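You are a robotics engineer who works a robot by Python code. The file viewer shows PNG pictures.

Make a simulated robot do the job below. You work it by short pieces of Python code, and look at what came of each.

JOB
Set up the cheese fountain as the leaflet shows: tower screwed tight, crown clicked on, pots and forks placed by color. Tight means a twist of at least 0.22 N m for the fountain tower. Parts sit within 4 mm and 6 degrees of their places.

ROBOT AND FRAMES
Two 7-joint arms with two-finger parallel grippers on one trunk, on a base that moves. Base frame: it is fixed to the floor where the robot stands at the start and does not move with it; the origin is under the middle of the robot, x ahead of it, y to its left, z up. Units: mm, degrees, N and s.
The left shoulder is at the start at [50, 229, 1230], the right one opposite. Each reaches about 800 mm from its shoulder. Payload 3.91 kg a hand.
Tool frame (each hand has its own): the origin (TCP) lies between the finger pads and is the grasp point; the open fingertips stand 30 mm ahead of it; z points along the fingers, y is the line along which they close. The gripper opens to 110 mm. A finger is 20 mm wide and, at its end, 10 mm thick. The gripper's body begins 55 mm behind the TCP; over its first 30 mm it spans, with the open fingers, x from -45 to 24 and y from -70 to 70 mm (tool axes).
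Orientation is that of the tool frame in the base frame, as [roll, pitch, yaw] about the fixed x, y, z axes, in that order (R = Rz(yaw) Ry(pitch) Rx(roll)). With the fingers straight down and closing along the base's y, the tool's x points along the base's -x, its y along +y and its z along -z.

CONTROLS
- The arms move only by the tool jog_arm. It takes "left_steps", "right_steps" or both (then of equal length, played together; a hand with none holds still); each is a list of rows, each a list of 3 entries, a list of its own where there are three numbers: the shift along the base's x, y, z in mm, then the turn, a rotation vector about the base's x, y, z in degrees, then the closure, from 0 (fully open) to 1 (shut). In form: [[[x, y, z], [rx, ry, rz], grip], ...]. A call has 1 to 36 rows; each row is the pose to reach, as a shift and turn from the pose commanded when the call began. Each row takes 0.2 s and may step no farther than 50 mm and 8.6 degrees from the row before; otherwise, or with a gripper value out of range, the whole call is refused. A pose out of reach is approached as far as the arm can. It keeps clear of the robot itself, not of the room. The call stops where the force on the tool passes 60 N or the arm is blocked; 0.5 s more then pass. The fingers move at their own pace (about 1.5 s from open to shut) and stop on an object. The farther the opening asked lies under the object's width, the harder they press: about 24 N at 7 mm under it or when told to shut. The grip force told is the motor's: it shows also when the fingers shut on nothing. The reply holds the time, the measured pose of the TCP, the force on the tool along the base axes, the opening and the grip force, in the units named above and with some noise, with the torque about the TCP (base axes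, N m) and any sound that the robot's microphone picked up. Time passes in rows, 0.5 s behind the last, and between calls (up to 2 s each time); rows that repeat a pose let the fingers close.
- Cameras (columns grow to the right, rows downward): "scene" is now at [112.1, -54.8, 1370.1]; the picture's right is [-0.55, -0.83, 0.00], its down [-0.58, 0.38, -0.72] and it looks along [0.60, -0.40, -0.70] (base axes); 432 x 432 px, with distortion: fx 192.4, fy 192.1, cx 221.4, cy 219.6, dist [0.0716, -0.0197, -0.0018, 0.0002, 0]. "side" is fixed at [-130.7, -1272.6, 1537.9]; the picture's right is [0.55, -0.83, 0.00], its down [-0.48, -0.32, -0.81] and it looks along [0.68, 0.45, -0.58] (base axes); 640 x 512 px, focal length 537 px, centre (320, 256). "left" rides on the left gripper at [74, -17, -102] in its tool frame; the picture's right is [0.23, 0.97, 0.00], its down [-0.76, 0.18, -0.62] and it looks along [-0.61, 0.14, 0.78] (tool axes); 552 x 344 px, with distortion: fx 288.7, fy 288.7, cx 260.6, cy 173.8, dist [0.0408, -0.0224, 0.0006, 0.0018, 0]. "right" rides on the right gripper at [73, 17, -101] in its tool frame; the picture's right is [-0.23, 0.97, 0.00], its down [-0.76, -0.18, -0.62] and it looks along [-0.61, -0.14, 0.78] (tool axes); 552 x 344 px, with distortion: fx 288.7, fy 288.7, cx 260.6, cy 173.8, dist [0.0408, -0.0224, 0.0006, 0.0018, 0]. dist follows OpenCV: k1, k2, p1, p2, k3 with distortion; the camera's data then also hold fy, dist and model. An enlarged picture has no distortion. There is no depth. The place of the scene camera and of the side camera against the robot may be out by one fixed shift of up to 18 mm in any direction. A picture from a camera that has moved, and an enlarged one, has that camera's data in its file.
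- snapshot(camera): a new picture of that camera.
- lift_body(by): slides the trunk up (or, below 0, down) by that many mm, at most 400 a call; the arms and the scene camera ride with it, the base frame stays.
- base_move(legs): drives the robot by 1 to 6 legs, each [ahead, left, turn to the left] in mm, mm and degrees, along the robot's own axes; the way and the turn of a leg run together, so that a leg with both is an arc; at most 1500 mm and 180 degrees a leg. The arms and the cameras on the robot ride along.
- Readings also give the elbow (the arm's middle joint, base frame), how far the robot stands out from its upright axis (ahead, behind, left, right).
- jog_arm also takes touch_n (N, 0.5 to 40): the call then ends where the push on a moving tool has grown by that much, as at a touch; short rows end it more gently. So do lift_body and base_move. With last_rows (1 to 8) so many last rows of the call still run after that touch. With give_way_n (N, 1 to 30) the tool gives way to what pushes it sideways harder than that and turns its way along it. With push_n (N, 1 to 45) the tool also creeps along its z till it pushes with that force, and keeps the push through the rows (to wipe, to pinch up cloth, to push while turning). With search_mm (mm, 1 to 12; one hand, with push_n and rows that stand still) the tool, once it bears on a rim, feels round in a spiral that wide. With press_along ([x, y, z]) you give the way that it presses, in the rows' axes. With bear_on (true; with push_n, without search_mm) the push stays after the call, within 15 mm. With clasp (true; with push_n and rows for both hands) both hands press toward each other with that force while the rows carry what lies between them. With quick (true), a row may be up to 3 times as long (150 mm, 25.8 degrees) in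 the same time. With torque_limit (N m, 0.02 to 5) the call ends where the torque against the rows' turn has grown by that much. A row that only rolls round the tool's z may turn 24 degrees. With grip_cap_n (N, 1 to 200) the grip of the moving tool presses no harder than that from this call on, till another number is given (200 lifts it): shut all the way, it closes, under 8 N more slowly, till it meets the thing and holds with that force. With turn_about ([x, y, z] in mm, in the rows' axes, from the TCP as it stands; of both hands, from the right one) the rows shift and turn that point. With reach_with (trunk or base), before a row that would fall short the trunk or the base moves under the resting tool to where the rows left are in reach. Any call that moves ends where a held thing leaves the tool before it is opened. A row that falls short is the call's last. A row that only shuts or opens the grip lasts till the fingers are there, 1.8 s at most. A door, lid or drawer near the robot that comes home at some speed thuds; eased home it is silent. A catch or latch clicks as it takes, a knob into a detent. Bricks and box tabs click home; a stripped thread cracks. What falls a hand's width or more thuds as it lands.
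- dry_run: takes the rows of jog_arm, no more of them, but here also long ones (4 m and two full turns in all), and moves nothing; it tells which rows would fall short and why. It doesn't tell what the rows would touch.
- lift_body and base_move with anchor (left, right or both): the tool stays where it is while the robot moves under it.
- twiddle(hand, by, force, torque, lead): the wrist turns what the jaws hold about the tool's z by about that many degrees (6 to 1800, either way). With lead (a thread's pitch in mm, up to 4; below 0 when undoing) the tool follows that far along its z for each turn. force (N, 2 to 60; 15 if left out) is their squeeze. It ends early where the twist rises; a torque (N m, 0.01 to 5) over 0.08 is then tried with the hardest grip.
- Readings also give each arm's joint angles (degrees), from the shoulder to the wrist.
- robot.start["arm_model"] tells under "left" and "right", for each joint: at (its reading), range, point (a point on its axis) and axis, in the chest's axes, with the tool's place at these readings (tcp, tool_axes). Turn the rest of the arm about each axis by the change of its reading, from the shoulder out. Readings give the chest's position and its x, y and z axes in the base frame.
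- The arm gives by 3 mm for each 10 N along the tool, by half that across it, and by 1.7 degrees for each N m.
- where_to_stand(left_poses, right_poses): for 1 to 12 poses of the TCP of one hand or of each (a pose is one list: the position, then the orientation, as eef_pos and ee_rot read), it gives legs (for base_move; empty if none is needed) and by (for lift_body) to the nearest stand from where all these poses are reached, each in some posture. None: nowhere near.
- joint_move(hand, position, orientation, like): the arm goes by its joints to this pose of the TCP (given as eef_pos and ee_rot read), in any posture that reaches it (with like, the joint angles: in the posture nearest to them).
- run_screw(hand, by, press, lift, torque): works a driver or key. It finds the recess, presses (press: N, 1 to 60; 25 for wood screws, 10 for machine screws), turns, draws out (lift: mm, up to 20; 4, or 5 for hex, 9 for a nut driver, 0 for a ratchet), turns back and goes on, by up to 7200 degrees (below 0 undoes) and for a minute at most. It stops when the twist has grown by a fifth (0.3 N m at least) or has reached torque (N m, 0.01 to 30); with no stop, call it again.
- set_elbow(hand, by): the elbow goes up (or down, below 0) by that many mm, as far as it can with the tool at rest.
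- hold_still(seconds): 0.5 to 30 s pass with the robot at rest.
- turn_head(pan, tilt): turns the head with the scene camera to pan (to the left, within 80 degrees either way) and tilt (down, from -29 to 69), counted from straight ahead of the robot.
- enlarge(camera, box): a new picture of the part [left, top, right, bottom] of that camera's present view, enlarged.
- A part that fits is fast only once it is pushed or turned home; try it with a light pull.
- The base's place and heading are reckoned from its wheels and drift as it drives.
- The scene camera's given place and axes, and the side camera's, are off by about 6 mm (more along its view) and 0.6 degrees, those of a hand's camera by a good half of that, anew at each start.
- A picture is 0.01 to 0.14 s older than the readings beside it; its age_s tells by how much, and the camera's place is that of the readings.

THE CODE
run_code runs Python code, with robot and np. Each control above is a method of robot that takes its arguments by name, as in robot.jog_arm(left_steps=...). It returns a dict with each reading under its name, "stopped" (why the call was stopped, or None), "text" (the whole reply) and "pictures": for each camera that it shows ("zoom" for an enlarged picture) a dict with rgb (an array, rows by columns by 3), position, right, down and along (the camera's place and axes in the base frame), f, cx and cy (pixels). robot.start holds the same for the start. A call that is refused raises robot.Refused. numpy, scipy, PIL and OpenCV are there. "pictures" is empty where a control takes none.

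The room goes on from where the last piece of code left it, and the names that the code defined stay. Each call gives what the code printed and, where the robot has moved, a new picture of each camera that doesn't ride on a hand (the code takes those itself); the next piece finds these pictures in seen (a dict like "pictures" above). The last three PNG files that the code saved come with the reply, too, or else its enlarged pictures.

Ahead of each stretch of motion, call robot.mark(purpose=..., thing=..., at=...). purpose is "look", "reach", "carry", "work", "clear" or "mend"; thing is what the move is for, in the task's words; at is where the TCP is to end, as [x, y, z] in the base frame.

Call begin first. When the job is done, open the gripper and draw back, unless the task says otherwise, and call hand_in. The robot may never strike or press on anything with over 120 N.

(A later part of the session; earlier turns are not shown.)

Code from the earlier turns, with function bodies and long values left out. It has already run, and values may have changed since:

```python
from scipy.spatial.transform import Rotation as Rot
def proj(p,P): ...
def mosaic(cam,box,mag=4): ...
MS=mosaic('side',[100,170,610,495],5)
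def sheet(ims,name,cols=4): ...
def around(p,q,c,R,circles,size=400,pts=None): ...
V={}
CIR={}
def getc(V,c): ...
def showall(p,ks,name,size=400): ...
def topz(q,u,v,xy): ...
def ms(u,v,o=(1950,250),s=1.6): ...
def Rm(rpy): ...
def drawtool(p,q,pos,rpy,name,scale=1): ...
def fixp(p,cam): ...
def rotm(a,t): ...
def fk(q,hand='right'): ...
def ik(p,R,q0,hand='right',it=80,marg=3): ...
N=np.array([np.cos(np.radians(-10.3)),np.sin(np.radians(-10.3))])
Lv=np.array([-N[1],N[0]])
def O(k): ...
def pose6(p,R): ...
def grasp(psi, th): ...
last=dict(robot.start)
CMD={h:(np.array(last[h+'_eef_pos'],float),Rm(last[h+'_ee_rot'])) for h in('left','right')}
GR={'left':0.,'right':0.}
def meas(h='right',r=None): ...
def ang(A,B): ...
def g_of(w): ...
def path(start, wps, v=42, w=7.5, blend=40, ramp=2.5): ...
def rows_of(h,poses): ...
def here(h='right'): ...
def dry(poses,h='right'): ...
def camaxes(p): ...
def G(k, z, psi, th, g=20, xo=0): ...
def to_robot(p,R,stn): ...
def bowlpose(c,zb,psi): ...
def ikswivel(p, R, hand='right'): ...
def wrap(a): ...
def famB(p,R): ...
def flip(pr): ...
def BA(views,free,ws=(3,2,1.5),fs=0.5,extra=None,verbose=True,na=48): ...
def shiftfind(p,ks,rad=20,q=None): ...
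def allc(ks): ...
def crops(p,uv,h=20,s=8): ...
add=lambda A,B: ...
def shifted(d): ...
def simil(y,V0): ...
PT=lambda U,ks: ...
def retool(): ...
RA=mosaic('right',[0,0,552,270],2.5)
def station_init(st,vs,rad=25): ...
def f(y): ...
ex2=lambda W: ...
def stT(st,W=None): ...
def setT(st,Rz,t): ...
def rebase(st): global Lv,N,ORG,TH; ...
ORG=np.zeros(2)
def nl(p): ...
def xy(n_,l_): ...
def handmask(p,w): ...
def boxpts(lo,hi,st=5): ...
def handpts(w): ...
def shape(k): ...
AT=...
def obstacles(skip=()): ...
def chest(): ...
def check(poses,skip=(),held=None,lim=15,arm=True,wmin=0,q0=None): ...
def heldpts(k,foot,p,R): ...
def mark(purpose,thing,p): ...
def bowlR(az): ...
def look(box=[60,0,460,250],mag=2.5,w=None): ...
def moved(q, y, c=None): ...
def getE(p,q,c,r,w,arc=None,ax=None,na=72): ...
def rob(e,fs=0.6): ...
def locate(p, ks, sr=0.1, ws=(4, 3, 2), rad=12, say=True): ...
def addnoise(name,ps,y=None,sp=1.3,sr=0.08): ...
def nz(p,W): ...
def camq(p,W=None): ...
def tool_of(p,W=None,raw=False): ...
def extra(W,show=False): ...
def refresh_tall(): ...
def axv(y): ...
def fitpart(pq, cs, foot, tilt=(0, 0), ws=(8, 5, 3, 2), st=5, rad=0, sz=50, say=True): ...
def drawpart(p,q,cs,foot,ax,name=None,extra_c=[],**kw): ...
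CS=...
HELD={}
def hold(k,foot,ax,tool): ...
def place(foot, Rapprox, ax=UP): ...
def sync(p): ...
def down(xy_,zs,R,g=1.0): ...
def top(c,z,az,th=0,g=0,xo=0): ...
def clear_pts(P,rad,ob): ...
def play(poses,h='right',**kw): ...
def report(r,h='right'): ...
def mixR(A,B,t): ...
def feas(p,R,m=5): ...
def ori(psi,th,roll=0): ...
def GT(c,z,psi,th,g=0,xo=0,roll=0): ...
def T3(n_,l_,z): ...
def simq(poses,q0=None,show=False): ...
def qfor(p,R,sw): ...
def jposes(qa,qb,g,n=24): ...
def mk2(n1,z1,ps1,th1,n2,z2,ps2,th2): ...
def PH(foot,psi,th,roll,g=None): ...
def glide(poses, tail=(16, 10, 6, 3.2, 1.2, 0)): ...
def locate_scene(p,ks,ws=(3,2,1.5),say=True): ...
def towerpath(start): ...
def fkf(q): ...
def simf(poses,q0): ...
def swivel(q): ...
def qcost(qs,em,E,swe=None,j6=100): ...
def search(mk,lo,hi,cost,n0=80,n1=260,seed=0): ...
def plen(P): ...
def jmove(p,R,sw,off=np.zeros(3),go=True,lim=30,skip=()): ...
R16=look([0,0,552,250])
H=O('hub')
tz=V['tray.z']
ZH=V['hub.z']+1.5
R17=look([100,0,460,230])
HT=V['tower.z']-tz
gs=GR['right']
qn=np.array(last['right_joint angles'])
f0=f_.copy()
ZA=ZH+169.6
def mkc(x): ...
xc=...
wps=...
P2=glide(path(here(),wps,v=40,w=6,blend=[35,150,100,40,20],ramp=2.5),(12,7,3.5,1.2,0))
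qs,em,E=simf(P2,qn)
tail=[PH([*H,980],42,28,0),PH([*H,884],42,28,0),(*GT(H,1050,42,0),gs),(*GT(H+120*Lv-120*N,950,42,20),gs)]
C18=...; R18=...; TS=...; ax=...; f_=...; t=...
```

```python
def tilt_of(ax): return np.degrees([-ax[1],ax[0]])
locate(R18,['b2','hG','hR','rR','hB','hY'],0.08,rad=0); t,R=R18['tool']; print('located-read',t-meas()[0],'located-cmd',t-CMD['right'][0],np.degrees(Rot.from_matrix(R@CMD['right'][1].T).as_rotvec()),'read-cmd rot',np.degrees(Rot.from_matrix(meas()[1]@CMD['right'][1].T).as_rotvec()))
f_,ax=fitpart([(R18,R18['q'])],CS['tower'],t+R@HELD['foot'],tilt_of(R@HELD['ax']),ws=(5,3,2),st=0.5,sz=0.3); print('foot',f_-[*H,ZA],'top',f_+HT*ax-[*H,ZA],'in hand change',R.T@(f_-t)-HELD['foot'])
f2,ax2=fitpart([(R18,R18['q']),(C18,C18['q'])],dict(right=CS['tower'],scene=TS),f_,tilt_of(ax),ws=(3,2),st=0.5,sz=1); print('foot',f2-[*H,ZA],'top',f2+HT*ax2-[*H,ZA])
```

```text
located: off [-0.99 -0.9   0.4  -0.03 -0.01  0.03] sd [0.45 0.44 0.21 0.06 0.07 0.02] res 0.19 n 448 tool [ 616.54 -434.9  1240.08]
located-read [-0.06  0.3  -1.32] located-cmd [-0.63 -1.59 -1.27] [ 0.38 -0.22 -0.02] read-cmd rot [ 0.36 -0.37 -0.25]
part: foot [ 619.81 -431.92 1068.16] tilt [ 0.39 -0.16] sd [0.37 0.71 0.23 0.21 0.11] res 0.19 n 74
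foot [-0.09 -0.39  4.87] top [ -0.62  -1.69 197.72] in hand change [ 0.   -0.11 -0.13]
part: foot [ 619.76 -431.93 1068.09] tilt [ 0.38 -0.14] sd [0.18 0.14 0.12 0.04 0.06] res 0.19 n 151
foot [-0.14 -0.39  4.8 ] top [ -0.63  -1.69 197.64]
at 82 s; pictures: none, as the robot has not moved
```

```python
pc_,Rc_=CMD['right']; CMD['right']=((t+pc_)/2,mixR(R,Rc_,0.5))
zs=[1064,1057,1050,1045,1041,1037,1032,1022,1000,970,940,915,904,899,896,893.5,891.5,889.5,887.5,885.5,883.5,881.5,879.5,877.5]
r=play(down(H,zs,Rc_,gs),touch_n=4)
def seetower(show=True):
    global R19,C19,f_,ax
    R19=look([100,0,460,230]); C19=mosaic('scene',[130,150,220,245],6); C19['st']='Ac'; locate_scene(C19,['b2','hG'])
    locate(R19,['b2','hG','hR','rR','hB','hY'],0.08,rad=8); t,R=R19['tool']; print('located-read',t-meas()[0])
    f_,ax=fitpart([(R19,R19['q']),(C19,C19['q'])],dict(right=CS['tower'],scene=TS),t+R@HELD['foot'],tilt_of(R@HELD['ax']),ws=(5,3,2),st=0.7,sz=1); print('foot',f_-[*H,ZH],'top',f_+HT*ax-[*H,ZH])
    drawpart(R19,R19['q'],CS['tower'],f_,ax,'a.png',allc(['b2','hG','hR']),scale=1.1); drawpart(C19,C19['q'],TS+CS['tower'],f_,ax,'b.png',scale=1.7)
seetower()
```

```text
t 90.8 stop: stopped in row 21 (right hand): the force on the tool changed by as much as was asked; the commanded pose now lies on the row's line, as far along as the tool got | eef_pos=[617.3, -432.8, 1060.8] ee_rot=[179.9, -27.6, 33.0] wrist_force=[-0.1, -0.2, -1.7] ft_torque=[0.04, 0.0, -0.01] width=29.5 grip_force=23.8 joint angles=[73.0, 39.5, -66.9, 95.5, 53.4, -89.8, -119.7] elbow=[556.2, -775.2, 1162.6] chest z 1229.6 
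  off by [ 0.13  0.51 11.23] 0.31
tool [ 617.36 -432.85 1058.51] minus cmd [ 0.06 -0.05 -2.29] [ 0.04 -0.06 -0.08]
scene off [-0.16  0.02 -0.09  0.01 -0.   -0.  ] res 0.13
located: off [-0.44 -0.36  0.46 -0.09  0.    0.12] sd [0.18 0.18 0.1  0.04 0.05 0.02] res 0.16 n 448 tool [ 616.92 -433.21 1058.97]
located-read [-0.38 -0.41 -1.83]
part: foot [ 619.54 -431.63  886.98] tilt [-0.07  0.05] sd [0.18 0.15 0.19 0.05 0.06] res 0.17 n 159
foot [-0.36 -0.09 -6.7 ] top [ -0.19   0.14 186.14]
at 91 s; pictures: scene, side, a.png, b.png
```

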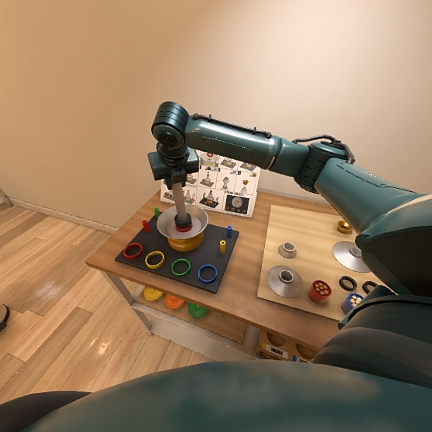

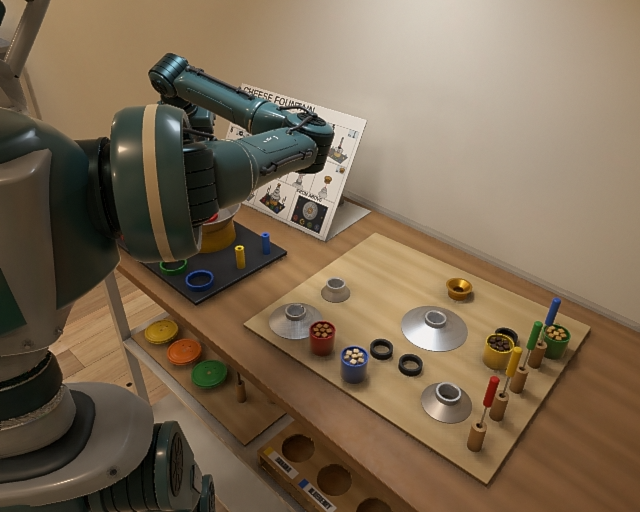

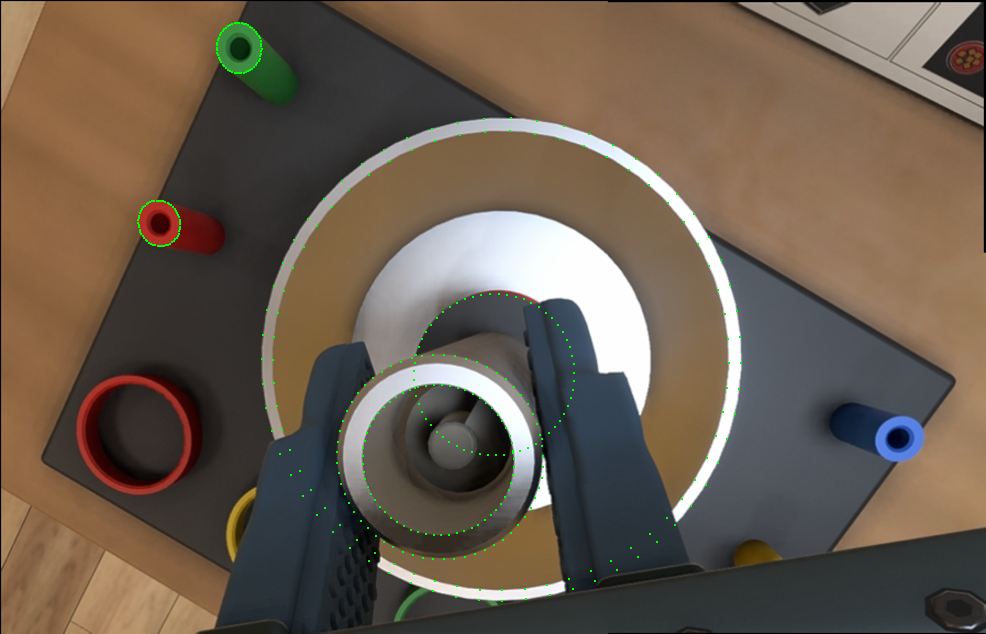

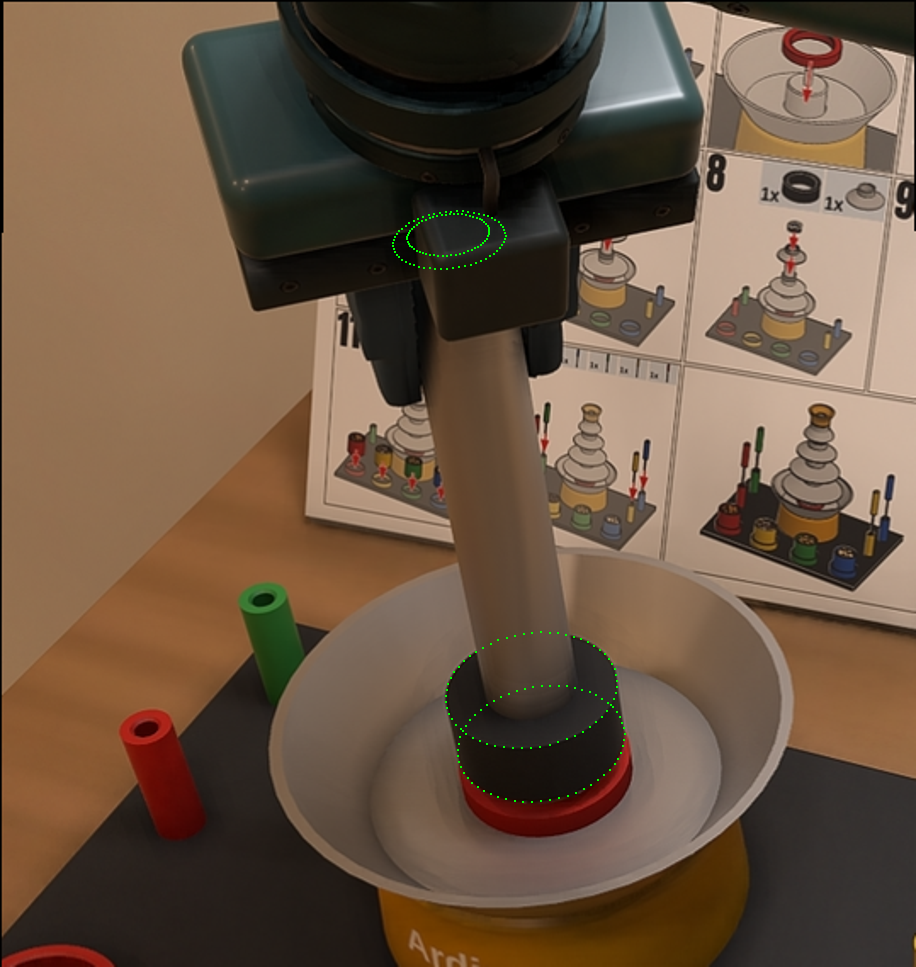

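```python
sync(R19); p0,R0_=CMD['right']; AT['tower']=f_.copy(); AT.pop('auger',None)
pw,Rw=GT(H,1056,42,0); print(feas(pw,Rw))
p1=p0-[0,0,1.0]
P1=[(p1,R0_,gs),(p1,R0_,g_of(40))]+path((p1,R0_,g_of(40)),[(pw,Rw,g_of(39))],v=30,w=6,ramp=2)
check(P1[2:],lim=15); t=dry(P1)
if 'short' not in t:
    mark('reach','fountain tower',pw); r=play(P1); print('read-cmd',meas()[0]-CMD['right'][0],np.degrees(Rot.from_matrix(meas()[1]@Rw.T).as_rotvec()))
    R20=look([0,0,552,250]); C20=mosaic('scene',[130,150,220,245],6); C20['st']='Ac'; locate_scene(C20,['b2','hG'])
    CS['towerT']=[(HT,V['tower.ri'],None),(V['nut.z']-tz,V['nut.r'],(-90,90)),(0,V['nut.r'],(-70,70))]
    CIR['b2n']=[('b2','b2.z','bowl.ro',None),('b2','b2.z','bowl.ri',None)]
    locate(R20,['b2','hR','rR','rB','hY'],0.08,rad=8); t,R=R20['tool']; print('located-cmd',t-pw,np.degrees(Rot.from_matrix(R@Rw.T).as_rotvec()))
    f_,ax=fitpart([(R20,R20['q']),(C20,C20['q'])],dict(right=CS['towerT'],scene=TS),AT['tower']-[0,0,1],ws=(6,3,2),st=1,sz=2); print('foot',f_-[*H,ZH],'top',f_+HT*ax-[*H,ZH])
    drawpart(R20,R20['q'],CS['towerT'],f_,ax,'a.png',allc(['b2','hR','rR','rB','hY']))
```

```text
d 529 sw 60..130 at 60: [  74.   27.  -56.   68.   65. -108. -136.] ez 1162
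clear: fing-tower 4.7@0.86
joints end [  78.   29.  -65.   68.   73. -104. -135.] min [  73.   29.  -67.   68.   55. -104. -135.] max [  78.   39.  -65.   94.   73.  -90. -121.] err 0.1
9 rows: every row is in reach
t 93.1 stop: None | eef_pos=[618.8, -429.0, 1057.3] ee_rot=[-179.8, 0.0, 33.1] wrist_force=[-0.6, 0.2, 0.5] ft_torque=[0.0, 0.02, 0.0] width=39.6 grip_force=0.0 joint angles=[78.1, 28.5, -64.4, 67.9, 72.5, -103.9, -134.1] elbow=[544.8, -711.3, 1180.4] chest z 1229.7 
read-cmd [-1.1   2.54  1.3 ] [0.17 0.11 0.05]
tool [ 619.24 -429.41 1055.2 ] minus cmd [-0.66  2.12 -0.8 ] [0.11 0.05 0.03]
scene off [-0.23  0.01 -0.07  0.01 -0.   -0.  ] res 0.12
located: off [-0.7  -0.84  1.4  -0.04  0.01  0.02] sd [0.23 0.17 0.13 0.04 0.06 0.02] res 0.18 n 317 tool [ 618.55 -430.25 1056.6 ]
located-cmd [-1.35  1.28  0.6 ] [0.06 0.06 0.05]
part: foot [ 619.95 -431.43  886.63] tilt [-0.04 -0.06] sd [0.07 0.08 0.12 0.03 0.04] res 0.17 n 191
foot [ 0.05  0.1  -7.05] top [ -0.14   0.22 185.8 ]
at 93 s; pictures: scene, side, a.png
```

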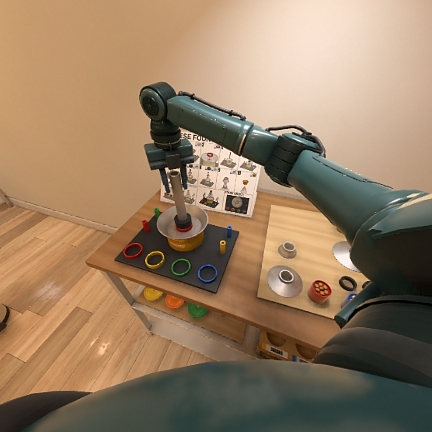

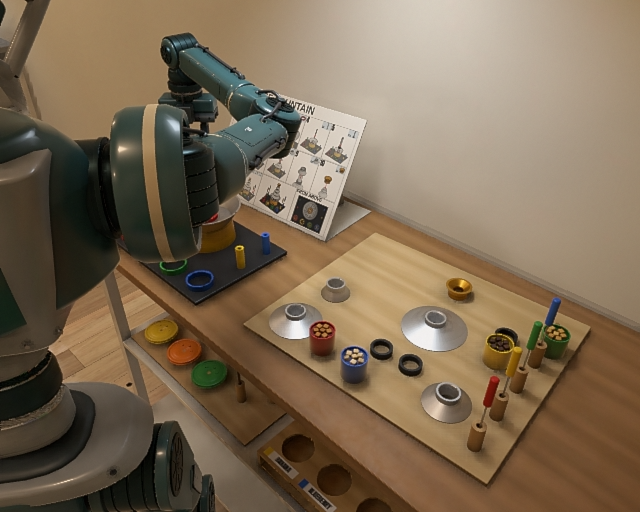

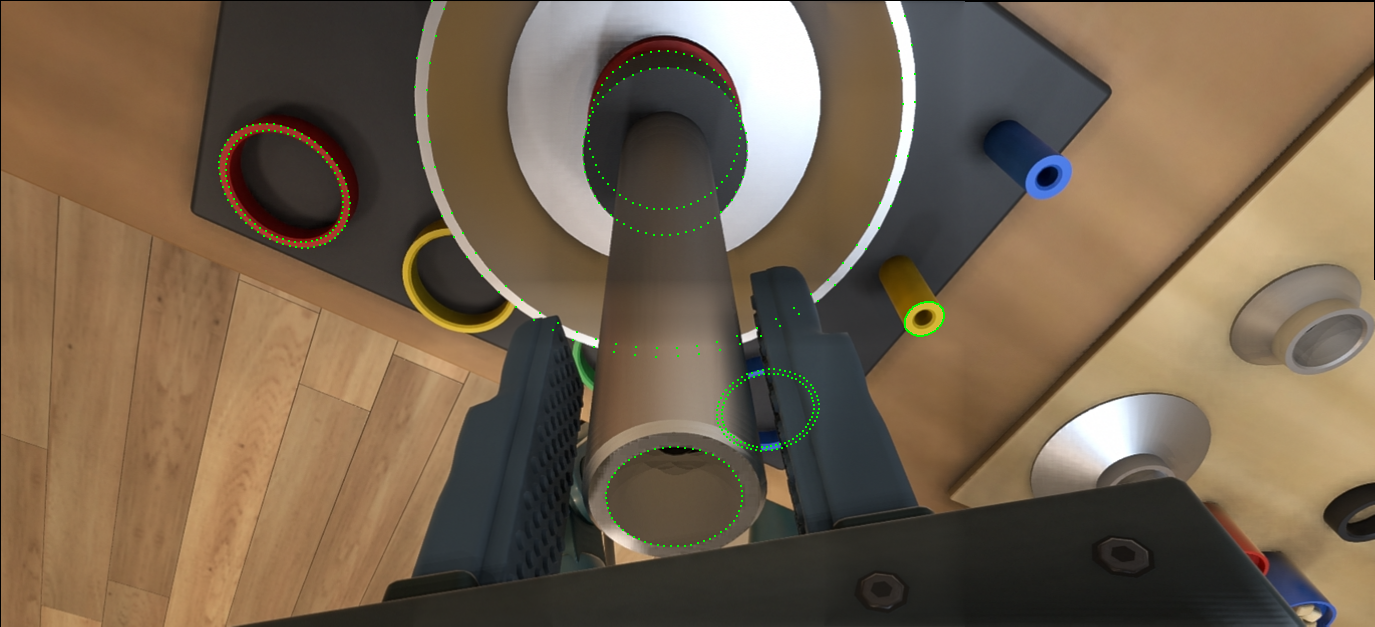

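```python
sync(R20); AT['tower']=f_.copy()
p0,R0_=CMD['right']
r=play([(p0+(pw-p0)*0.6,Rw,g_of(36)),(pw,Rw,g_of(34))])
R21=look([0,0,552,250]); locate(R21,['b2','hB','rR','rY','hY'],0.08,rad=8); t,R=R21['tool']; print('located-cmd',t-pw,np.degrees(Rot.from_matrix(R@Rw.T).as_rotvec()))
f_,ax=fitpart([(R21,R21['q'])],CS['towerT'],AT['tower'],ws=(4,2),st=0.5,sz=0.5); print('tower at TCP height, in tool',R.T@(f_+ax*(t[2]-f_[2])-t))
```

```text
t 94.0 stop: None | eef_pos=[620.6, -432.4, 1055.1] ee_rot=[-179.8, 0.0, 33.1] wrist_force=[0.3, 0.0, 0.2] ft_torque=[0.01, -0.01, 0.02] width=33.7 grip_force=0.0 joint angles=[77.9, 28.9, -64.4, 68.0, 72.4, -103.7, -134.4] elbow=[543.6, -717.0, 1181.6] chest z 1229.6 
tool [ 620.9  -431.14 1055.07] minus cmd [ 1.    0.4  -0.93] [-0.01  0.06 -0.02]
located: off [ 0.2  -1.21  0.35 -0.01 -0.03  0.07] sd [0.22 0.17 0.1  0.04 0.06 0.02] res 0.16 n 448 tool [ 621.1  -432.35 1055.41]
located-cmd [ 1.2  -0.82 -0.59] [-0.01  0.03  0.04]
part: foot [ 620.02 -431.39  886.93] tilt [-0.08  0.07] sd [0.08 0.09 0.28 0.04 0.06] res 0.14 n 100
tower at TCP height, in tool [-0.07 -1.47  0.  ]
at 94 s; pictures: scene, side, 350_zoom.png, 351_zoom.png, 352_zoom.png
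```

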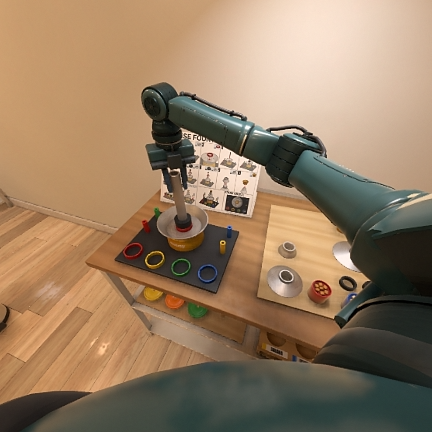

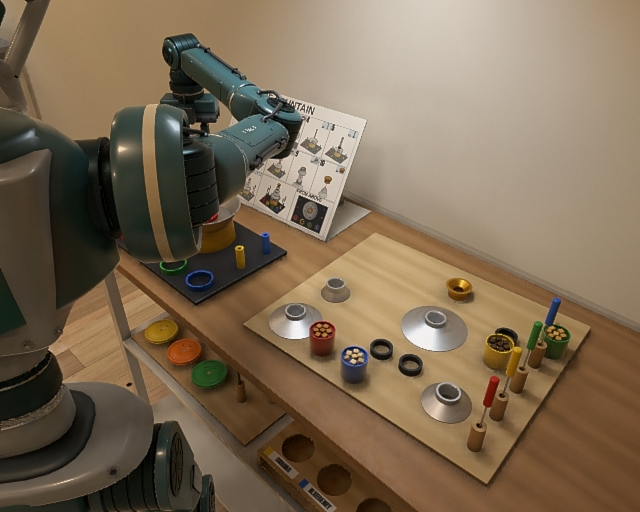

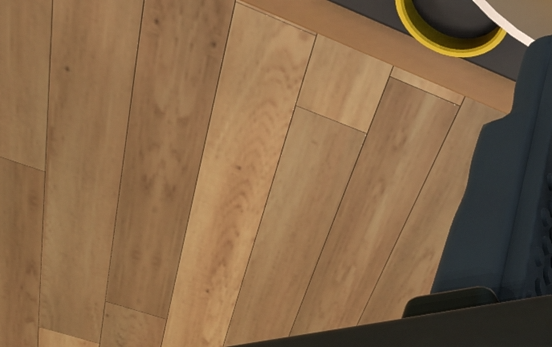

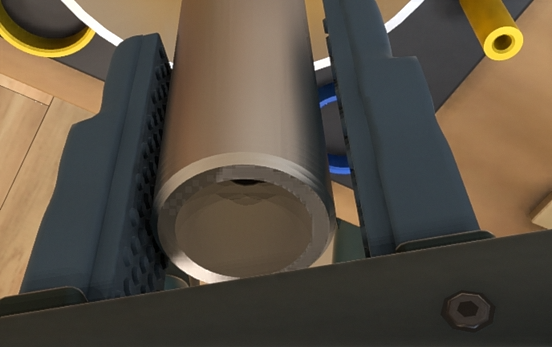

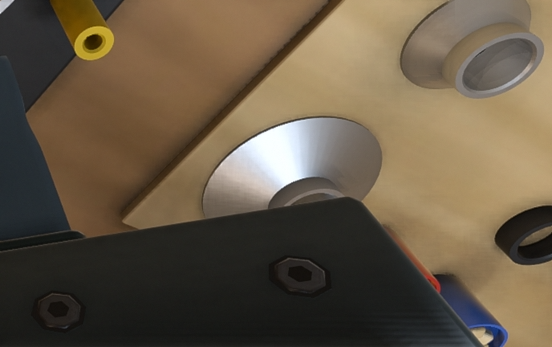

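```python
d=np.r_[(AT['tower'][:2]-t[:2])*0.9,0]; print(d)
CMD['right']=(pw-d,Rw)
r=play([(pw-0.4*d,Rw,g_of(34)),(pw,Rw,g_of(34))])
R21=look([0,0,552,250]); locate(R21,['b2','hB','rR','rY','hY'],0.08,rad=8); t,R=R21['tool']; print('located-cmd',t-pw,np.degrees(Rot.from_matrix(R@Rw.T).as_rotvec()))
f_,ax=fitpart([(R21,R21['q'])],CS['towerT'],AT['tower'],ws=(4,2),st=0.5,sz=0.5); print('tower at TCP height, in tool',R.T@(f_+ax*(t[2]-f_[2])-t))
drawpart(R21,R21['q'],CS['towerT'],f_,ax,'a.png',box=[400,0,950,620]);
```

```text
[-1.04  0.83  0.  ]
t 94.6 stop: None | eef_pos=[621.2, -430.6, 1054.4] ee_rot=[-179.8, 0.0, 33.0] wrist_force=[-1.4, -0.8, -0.3] ft_torque=[-0.03, -0.03, 0.02] width=33.7 grip_force=0.1 joint angles=[78.0, 28.6, -64.4, 67.5, 72.3, -103.7, -134.5] elbow=[544.8, -712.6, 1180.2] chest z 1229.7 
tool [ 620.55 -430.72 1055.5 ] minus cmd [ 0.65  0.82 -0.5 ] [ 0.07  0.03 -0.02]
located: off [-0.16 -0.16 -0.22 -0.05 -0.01  0.07] sd [0.22 0.17 0.1  0.04 0.06 0.02] res 0.16 n 446 tool [ 620.39 -430.87 1055.29]
located-cmd [ 0.49  0.66 -0.71] [0.01 0.02 0.05]
part: foot [ 619.99 -431.44  886.92] tilt [-0.05  0.01] sd [0.08 0.09 0.27 0.03 0.06] res 0.15 n 108
tower at TCP height, in tool [-0.55  0.14  0.  ]
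at 95 s; pictures: scene, side, a.png
```

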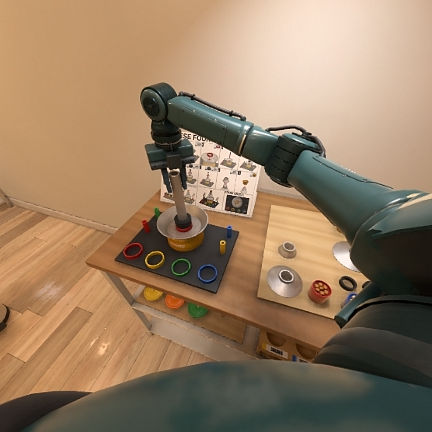

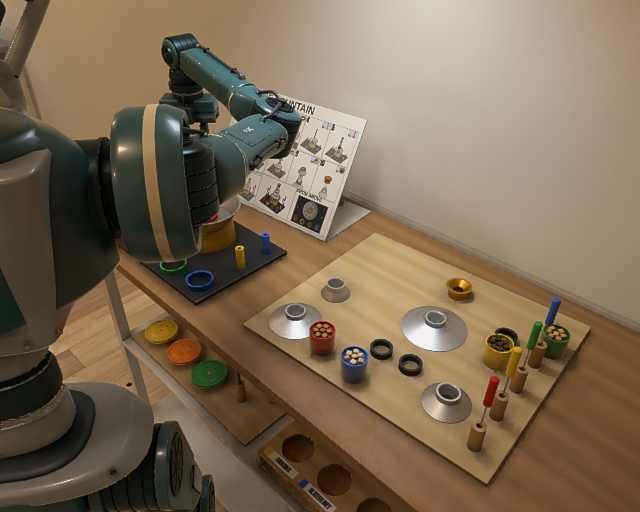

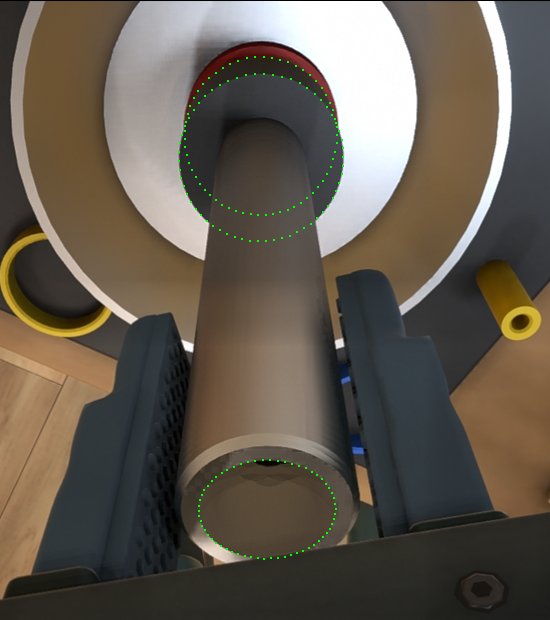

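```python
def seetw():
    global R22,C22,f_,ax
    R22=look([0,0,552,250]); C22=mosaic('scene',[130,150,220,245],6); C22['st']='Ac'; locate_scene(C22,['b2','hG'])
    locate(R22,['b2','b2f'],0.08,rad=8); t,R=R22['tool']; print('hand-axis',t[:2]-H)
    zb=max(np.arange(874,888,0.5),key=lambda z:sum(len(getE(C22,C22['q'],[*H,z+h],r_,0.8,arc)) for h,r_,arc in TS))
    f_,ax=fitpart([(R22,R22['q']),(C22,C22['q'])],dict(right=CS['towerT'],scene=TS),np.r_[H,zb],ws=(4,3,2),st=1,sz=3); print('foot',f_-[*H,V['b2.zb']+V['seal.z']-tz],'top',f_+HT*ax-[*H,0])
    u=proj(C22['q'],[*H,890])[0]; sheet([drawpart(R22,R22['q'],CS['towerT'],f_,ax,box=[350,0,1000,620]),drawpart(C22,C22['q'],TS,f_,ax,box=[u[0]-90,u[1]-90,u[0]+90,u[1]+80],scale=3.6)],'a.png',2)
mark('work','fountain tower',pw-[0,0,9])
r=robot.twiddle(hand='right',by=360,force=15,torque=0.3,lead=3); report(r); print(r['text']); CMD['right']=meas()
seetw()
```

```text
t 130.8 stop: None | eef_pos=[618.8, -431.2, 1050.8] ee_rot=[-179.9, 0.3, 154.1] wrist_force=[0.4, -0.7, 0.1] ft_torque=[-0.01, 0.03, 0.04] width=45.7 grip_force=0.1 joint angles=[104.7, 28.8, -114.7, 68.1, 108.4, -79.2, 104.7] elbow=[541.5, -716.2, 1291.1] chest z 1229.2 {'fingers rolled': 360.0, 'strokes': 6}
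time: 130.8
left_eef_pos: [48.6, -171.2, 1019.7]
left_ee_rot: [180.0, -8.0, 44.2]
left_wrist_force: [0.4, 0.9, 0.8]
left_mean force: [-0.06, -0.05, -0.01]
left_ft_torque: [-0.02, -0.05, -0.02]
left_width: 110.2
left_grip_force: 0.1
left_joint angles: [116.4, 89.4, -121.0, 126.9, -97.6, 79.8, 38.3]
left_elbow: [-266.9, -244.3, 1228.1]
right_eef_pos: [618.8, -431.2, 1050.8]
right_ee_rot: [-179.9, 0.3, 154.1]
right_wrist_force: [0.4, -0.7, 0.1]
right_mean force: [0.07, -0.02, 0.32]
right_ft_torque: [-0.01, 0.03, 0.04]
right_width: 45.7
right_grip_force: 0.1
right_joint angles: [104.7, 28.8, -114.7, 68.1, 108.4, -79.2, 104.7]
right_elbow: [541.5, -716.2, 1291.1]
trunk travel left (down, up): [-450.0, 53.0]
robot x, y, heading: [55.3, -680.2, 44.0]
stands out: [638.0, 295.0, 601.0, 435.0]
chest position: [56.5, -681.1, 1229.2]
chest axes: [[0.7176, 0.6965, 0.0], [-0.6965, 0.7176, 0.0], [0.0, 0.0, 1.0]]
head pan, tilt: [-33.5, 44.1]
fingers rolled: 360.0
strokes: 6
tool [ 619.82 -430.27 1050.74] minus cmd [ 1.02  0.93 -0.06] [0.04 0.03 0.01]
scene off [-0.13  0.04 -0.04  0.01 -0.01 -0.01] res 0.12
located: off [ 0.12 -1.07  0.45  0.01 -0.    0.  ] sd [0.27 0.26 0.16 0.08 0.08 0.08] res 0.19 n 112 tool [ 619.94 -431.34 1051.19]
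hand-axis [0.04 0.2 ]
part: foot [ 619.76 -431.44  882.68] tilt [-0.04  0.03] sd [0.09 0.08 0.15 0.04 0.03] res 0.19 n 192
foot [-0.14  0.1   4.93] top [  -0.03    0.25 1075.52]
at 131 s; pictures: scene, side, a.png
```

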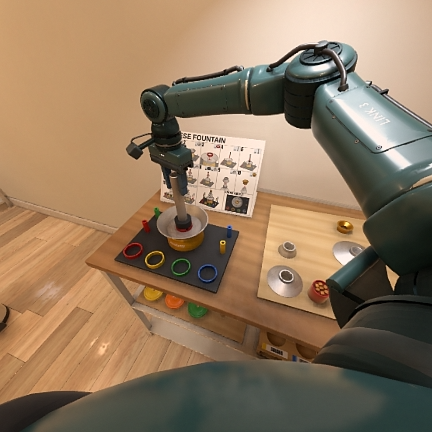

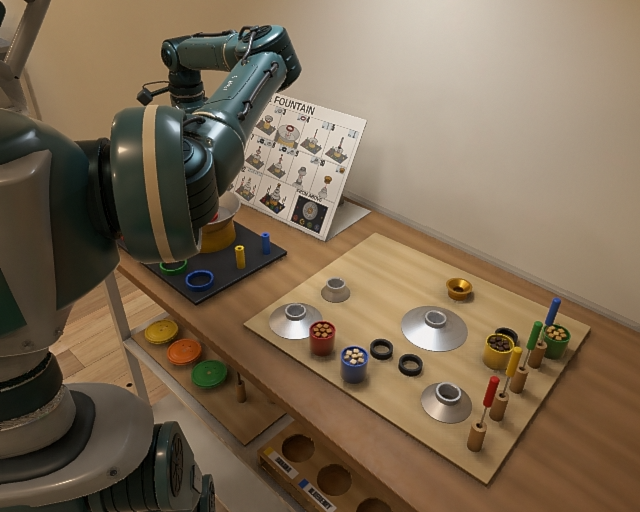

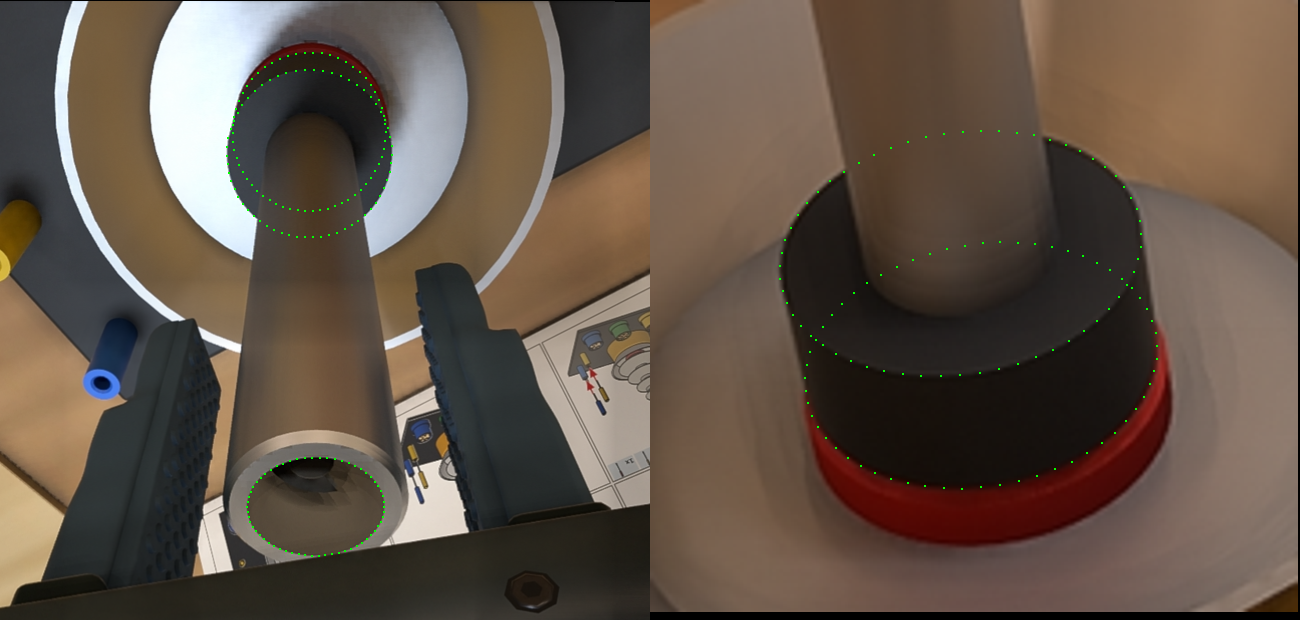

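```python
r=robot.twiddle(hand='right',by=900,force=15,torque=0.3,lead=4); report(r); print(r['text'][-500:]); CMD['right']=meas()
seetw()
```

```text
t 164.4 stop: the twist at the wrist rose to the torque asked for | eef_pos=[617.6, -432.3, 1047.5] ee_rot=[179.9, 0.4, 164.3] wrist_force=[-0.2, -0.5, 0.6] ft_torque=[-0.02, -0.01, 0.02] width=45.9 grip_force=0.0 joint angles=[80.9, 30.1, -71.7, 68.3, 77.0, -99.7, 95.7] elbow=[545.4, -718.8, 1191.3] chest z 1229.2 {'fingers rolled': 370.0, 'strokes': 4}
th: 45.9
right_grip_force: 0.0
right_joint angles: [80.9, 30.1, -71.7, 68.3, 77.0, -99.7, 95.7]
right_elbow: [545.4, -718.8, 1191.3]
trunk travel left (down, up): [-449.0, 54.0]
robot x, y, heading: [55.3, -680.2, 44.0]
stands out: [638.0, 295.0, 601.0, 439.0]
chest position: [56.5, -681.1, 1229.2]
chest axes: [[0.7176, 0.6965, 0.0], [-0.6965, 0.7176, 0.0], [0.0, 0.0, 1.0]]
head pan, tilt: [-33.5, 44.1]
fingers rolled: 370.0
strokes: 4
stopped: the twist at the wrist rose to the torque asked for
tool [ 619.56 -431.34 1046.74] minus cmd [ 1.96  0.96 -0.76] [-0.13  0.02 -0.08]
scene off [-0.24  0.04 -0.04  0.01 -0.   -0.  ] res 0.12
located: off [ 0.2  -0.04  0.48  0.01 -0.   -0.  ] sd [0.27 0.25 0.16 0.08 0.08 0.08] res 0.14 n 111 tool [ 619.76 -431.39 1047.21]
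hand-axis [-0.14  0.15]
part: foot [ 619.7  -431.43  878.8 ] tilt [-0.05 -0.05] sd [0.09 0.08 0.16 0.03 0.04] res 0.16 n 192
foot [-0.2   0.1   1.05] top [  -0.36    0.28 1071.65]
at 164 s; pictures: scene, side, a.png
```

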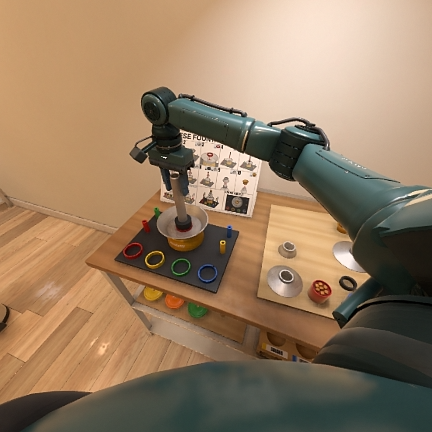

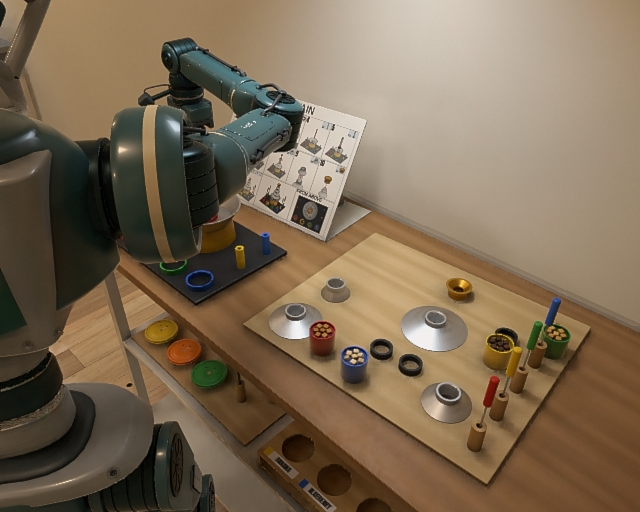

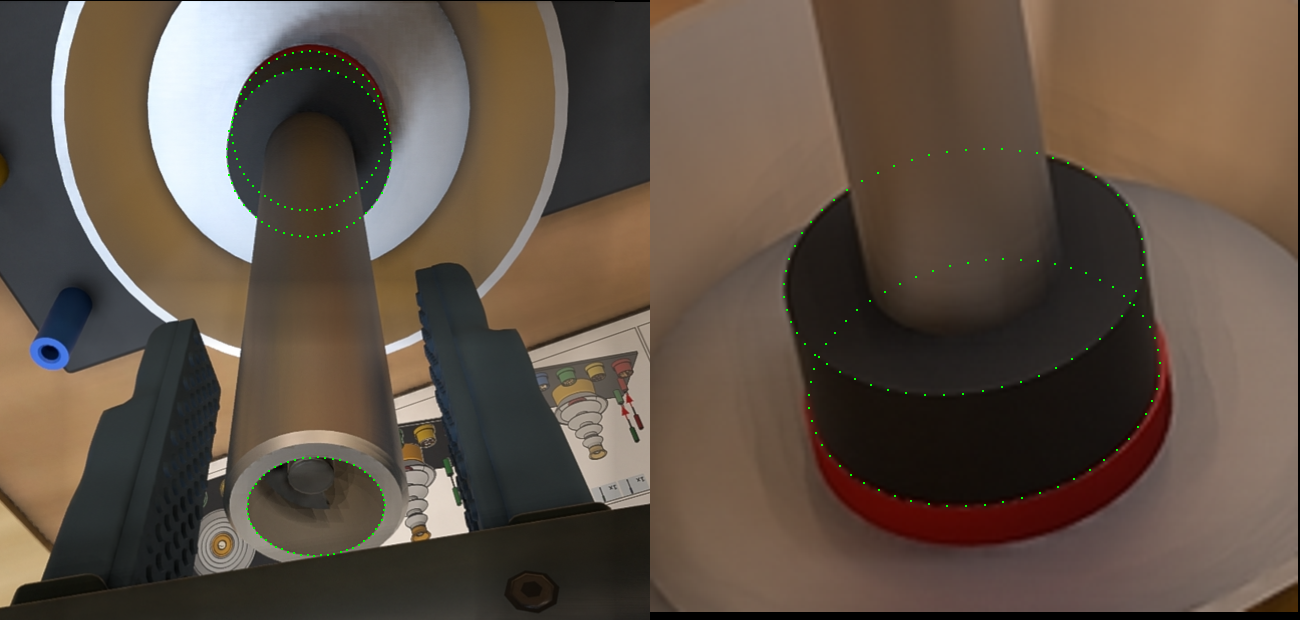

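```python
sync(R22); p0,R0_=CMD['right']; AT['tower']=f_.copy(); ZT=f_[2]
r=play([(p0,R0_,g_of(20))]); tq0=np.array(r['right_ft_torque'])
r=play([(p0,R0_@rotm([0,0,1],0.15*i),g_of(20)) for i in range(1,21)],torque_limit=0.28); print(r['text'][-330:]); print('turned',ang(meas()[1],R0_))
```

```text
t 165.2 stop: None | eef_pos=[617.6, -432.3, 1047.5] ee_rot=[179.9, 0.4, 164.3] wrist_force=[-0.7, 0.3, 0.2] ft_torque=[-0.02, 0.0, -0.03] width=28.8 grip_force=21.7 joint angles=[80.9, 30.1, -71.7, 68.3, 77.0, -99.7, 95.7] elbow=[545.4, -718.8, 1191.3] chest z 1229.2 
t 167.6 stop: stopped in row 6 (right hand): the torque grew by the amount asked; the commanded pose is now the measured one | eef_pos=[617.6, -432.3, 1047.5] ee_rot=[180.0, 0.4, 164.1] wrist_force=[1.4, 0.3, 0.3] ft_torque=[-0.18, 0.35, 0.07] width=28.8 grip_force=21.6 joint angles=[80.9, 30.0, -71.6, 68.3, 77.0, -99.8, 96.0] elbow=[547.8, -719.4, 1190.9] chest z 1229.2 
  off by [-2.16 -0.91  0.29] 2.88
y, heading: [55.3, -680.2, 44.0]
stands out: [638.0, 295.0, 601.0, 439.0]
chest position: [56.5, -681.1, 1229.2]
chest axes: [[0.7176, 0.6964, 0.0], [-0.6964, 0.7176, 0.0], [0.0, 0.0, 1.0]]
head pan, tilt: [-33.5, 44.1]
stopped in row 6 (right hand): the torque grew by the amount asked; the commanded pose is now the measured one
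turned 0.12232720583465062
at 168 s; pictures: scene, side
```

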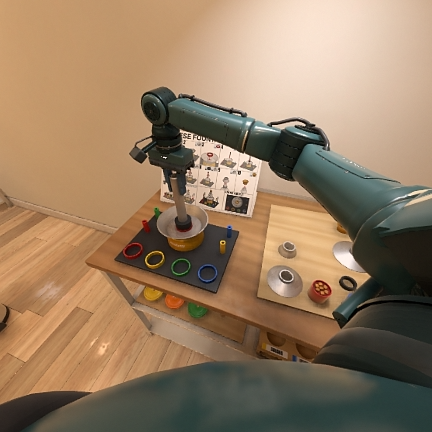

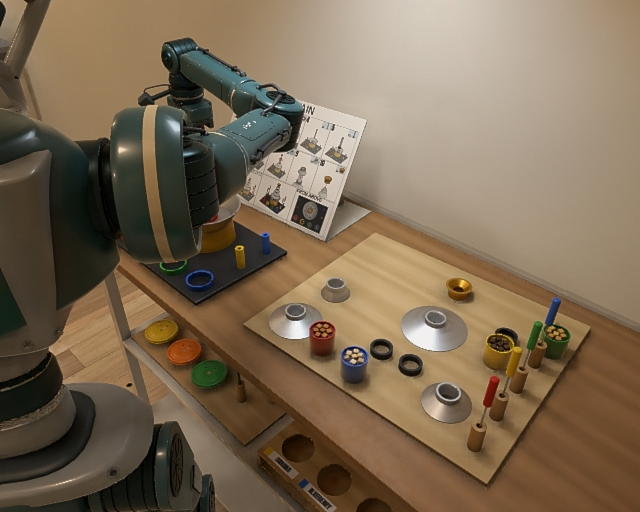

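```python
V.update({'neck.zb':V['neck.z']-10.5,'neck.ri':17,'sp.ri':17})
for k in('big','mid','small','cap'): CIR[k+'n']=[(k,'neck.zb','neck.ro',(-60,60)),(k,'neck.z','neck.ri',None)]
for k in('sp1','sp2','sp3'): CIR[k+'i']=[(k,'sp.z','sp.ri',None)]
for k in('big','mid','small','cap'):
    BA([(MS,[k+'n'])],['neck.zb','neck.ri'],ws=(3,2),verbose=False); print(k,V['neck.z']-V['neck.zb'],V['neck.ri'])
BA([(MS,['sp1i','sp2i'])],['sp.ri'],ws=(3,2),verbose=False); print(V['sp.ri'])
q=camq(MS); ims=[around(MS,q,np.r_[O(k),V['neck.z']-8],34,allc([k+'n']),400) for k in('big','mid','small','cap')]
q=camq(RA); ims.append(around(RA,q,np.r_[O('cap'),V['neck.z']-8],34,[(np.r_[O('cap'),V['neck.z']],16)],400))
ims.append(around(R17,R17['q'],np.r_[O('sp3'),V['sp.z']],34,[(np.r_[O('sp3'),V['sp.z']],r_) for r_ in(16,21)],400))
ims.append(around(R16,camq(R16),np.r_[O('crown'),V['crown.z']],34,[],400)); ims.append(around(MS,camq(MS),np.r_[O('crown'),V['crown.z']-10],34,[],400))
sheet(ims,'a.png')
```

```text
big 10.823120417493442 16.81853151343874
mid 10.85911746324723 16.783986633990832
small 10.803112448573415 16.7686212859779
cap 10.873349132638168 16.772639717076142
16.818246845907655
at 168 s; pictures: a.png
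```

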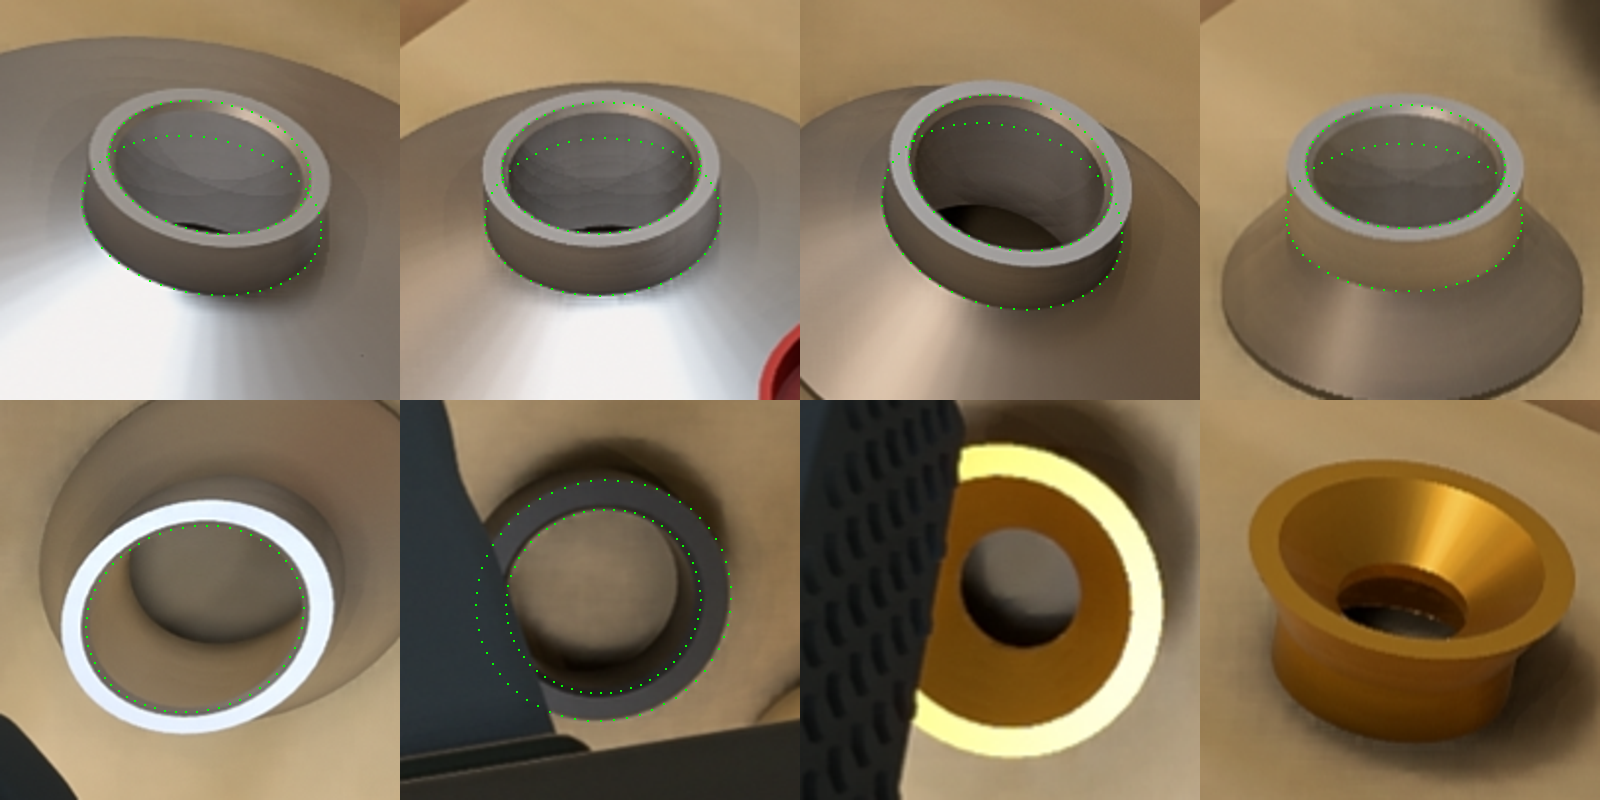

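```python
V['neck.zb']=V['neck.z']-10.8; V['neck.ri']=16.8; V['sp.ri']=16.8
V.update({'tw.x':H[0]-0.15,'tw.y':H[1]+0.15,'tw.z':ZT+HT,'tw.zc':ZT+HT-1.5,'tw.r':15.0}); CIR['tw']=[('tw','tw.z','tower.ri',None)]
AT['tower']=np.r_[H,ZT]; ZS=ZT+V['nut.z']-tz; HN=V['neck.z']-tz; HS=V['sp.z']-tz; print(ZS,HN,HS,V['tw.z'])
def corner(c,z,psi,th,roll=0,h=0.5):
    # pose with the pads' lowest corner at height z, h mm beyond the part's axis
    c=O(c) if isinstance(c,str) else np.array(c); a=xy(np.cos(np.radians(psi)),np.sin(np.radians(psi)))-ORG
    return GT(c+h*a,z,psi,th,30,-10 if roll==0 else 10,roll)
for th in(44,47,50):
    p,R=corner(H,ZS+HN-9.6,42,th); print(th,feas(p,R)); check([(p,R,g_of(40)),(p+[0,0,60],R,g_of(40)),(p+[0,0,150],R,g_of(40))],arm=False,lim=25)
pg,Rg=corner('big',V['neck.z']-9.6,-35,48); print(feas(pg,Rg)); check([(pg+[0,0,60],Rg,g_of(54)),(pg,Rg,g_of(54))],arm=False,lim=25)
```

```text
903.4819493644729 27.720670990894973 13.73765500319189 1071.6457751434732
44 d 414 sw 0..130 at 50: [  36.   32.  -44.  102.   12.  -80. -125.] ez 1020
clear: fing-tower 5.3@0.0, cam-tower 9.4@0.0, rail-tower 19.4@0.0, fing-hub 20.4@0.0, fing-bowl 20.7@0.0, brk-tower 21.8@0.0
47 d 409 sw 0..130 at 50: [  34.   33.  -44.  103.    9.  -78. -124.] ez 1016
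clear: fing-tower 5.3@0.0, cam-tower 12.6@0.0, fing-hub 20.4@0.0, fing-bowl 20.7@0.0, rail-tower 23.8@0.0
50 d 405 sw 0..130 at 50: [  33.   33.  -44.  104.    5.  -76. -123.] ez 1012
clear: fing-tower 5.3@0.0, cam-tower 18.7@0.0, fing-hub 20.4@0.0, fing-bowl 20.7@0.0
d 388 sw -15..100 at 50: [ -32.   24.   37.  109.   -8.  -73. -110.] ez 984
clear: fing-big 1.5@0.86, fing-table 18.1@0.86
at 168 s; pictures: none, as the robot has not moved
```

```python
CMD['right']=(np.r_[H,1047.3],CMD['right'][1]); p0,R0_=CMD['right']; pa=p0+[0,0,80]
P1=[(p0,R0_,g_of(50))]+path((p0,R0_,g_of(50)),[(pa,R0_,g_of(54))],v=32,ramp=1.5); t=dry(P1)
mark('clear','fountain tower',pa); r=play(P1)
for dz,sw in((70,45),(100,45),(100,55)):
    pp=pg+[0,0,dz]; jmove(pp,Rg,sw,go=False); print([f'{nl(p).round(0)} {p[2]:.0f}' for p,R,g in jposes(last['right_joint angles'],qfor(pp,Rg,sw),0,9)])
```

```text
5 rows: every row is in reach
t 169.4 stop: None | eef_pos=[618.3, -430.5, 1126.9] ee_rot=[180.0, 0.4, 164.1] wrist_force=[-0.3, -0.1, -0.9] ft_torque=[0.0, -0.01, 0.0] width=53.8 grip_force=0.0 joint angles=[89.4, 28.5, -70.7, 65.2, 80.8, -107.0, 95.4] elbow=[544.7, -708.7, 1232.8] chest z 1229.1 
clear: fing-tower -14.7@0.17, bump-tower -13.4@0.26, rail-tower -12.8@0.23, fing-cap -5.8@0.73, fing-bowl -2.9@0.4, fing-table 4.6@0.65, flange-tower 4.6@0.28, fing-hB 5.1@0.51, fing-base 21.0@0.41, fing-hub 24.5@0.34, fing-hY 24.5@0.46
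like [ -30.   24.   45.  118.   -4.  -84. -119.] arm {'tower': 46} lowest 859
['[ 690. -319.] 1128', '[ 671. -309.] 1069', '[ 668. -314.] 1019', '[ 682. -339.] 973', '[ 713. -391.] 927', '[ 750. -477.] 886', '[ 782. -596.] 861', '[ 799. -739.] 869', '[ 795. -882.] 925']
clear: bump-tower -13.6@0.27, rail-tower -10.7@0.22, fing-tower -10.5@0.17, fing-bowl -1.9@0.4, fing-cap 3.5@0.71, fing-hB 7.8@0.5, flange-tower 15.7@0.28, fing-table 27.2@0.62
like [ -30.   27.   47.  121.   -1.  -88. -120.] arm {} lowest 881
['[ 690. -319.] 1128', '[ 671. -311.] 1071', '[ 668. -319.] 1024', '[ 684. -347.] 980', '[ 716. -401.] 938', '[ 753. -488.] 901', '[ 785. -607.] 882', '[ 800. -746.] 895', '[ 795. -882.] 955']
clear: bump-tower -13.9@0.21, fing-cap -12.4@0.68, rail-tower -11.3@0.19, fing-bowl -2.9@0.35, fing-hB -1.7@0.42, fing-tower 1.5@0.12, flange-tower 6.7@0.25, fing-table 10.5@0.61, fing-hY 11.8@0.42, fing-base 26.5@0.36
like [ -37.   33.   46.  121.    4.  -88. -111.] arm {'tower': 47} lowest 863
['[ 690. -319.] 1128', '[ 673. -317.] 1062', '[ 671. -332.] 1006', '[ 686. -368.] 955', '[ 713. -429.] 910', '[ 746. -520.] 875', '[ 774. -636.] 863', '[ 791. -765.] 886', '[ 795. -882.] 955']
at 169 s; pictures: scene, side
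```

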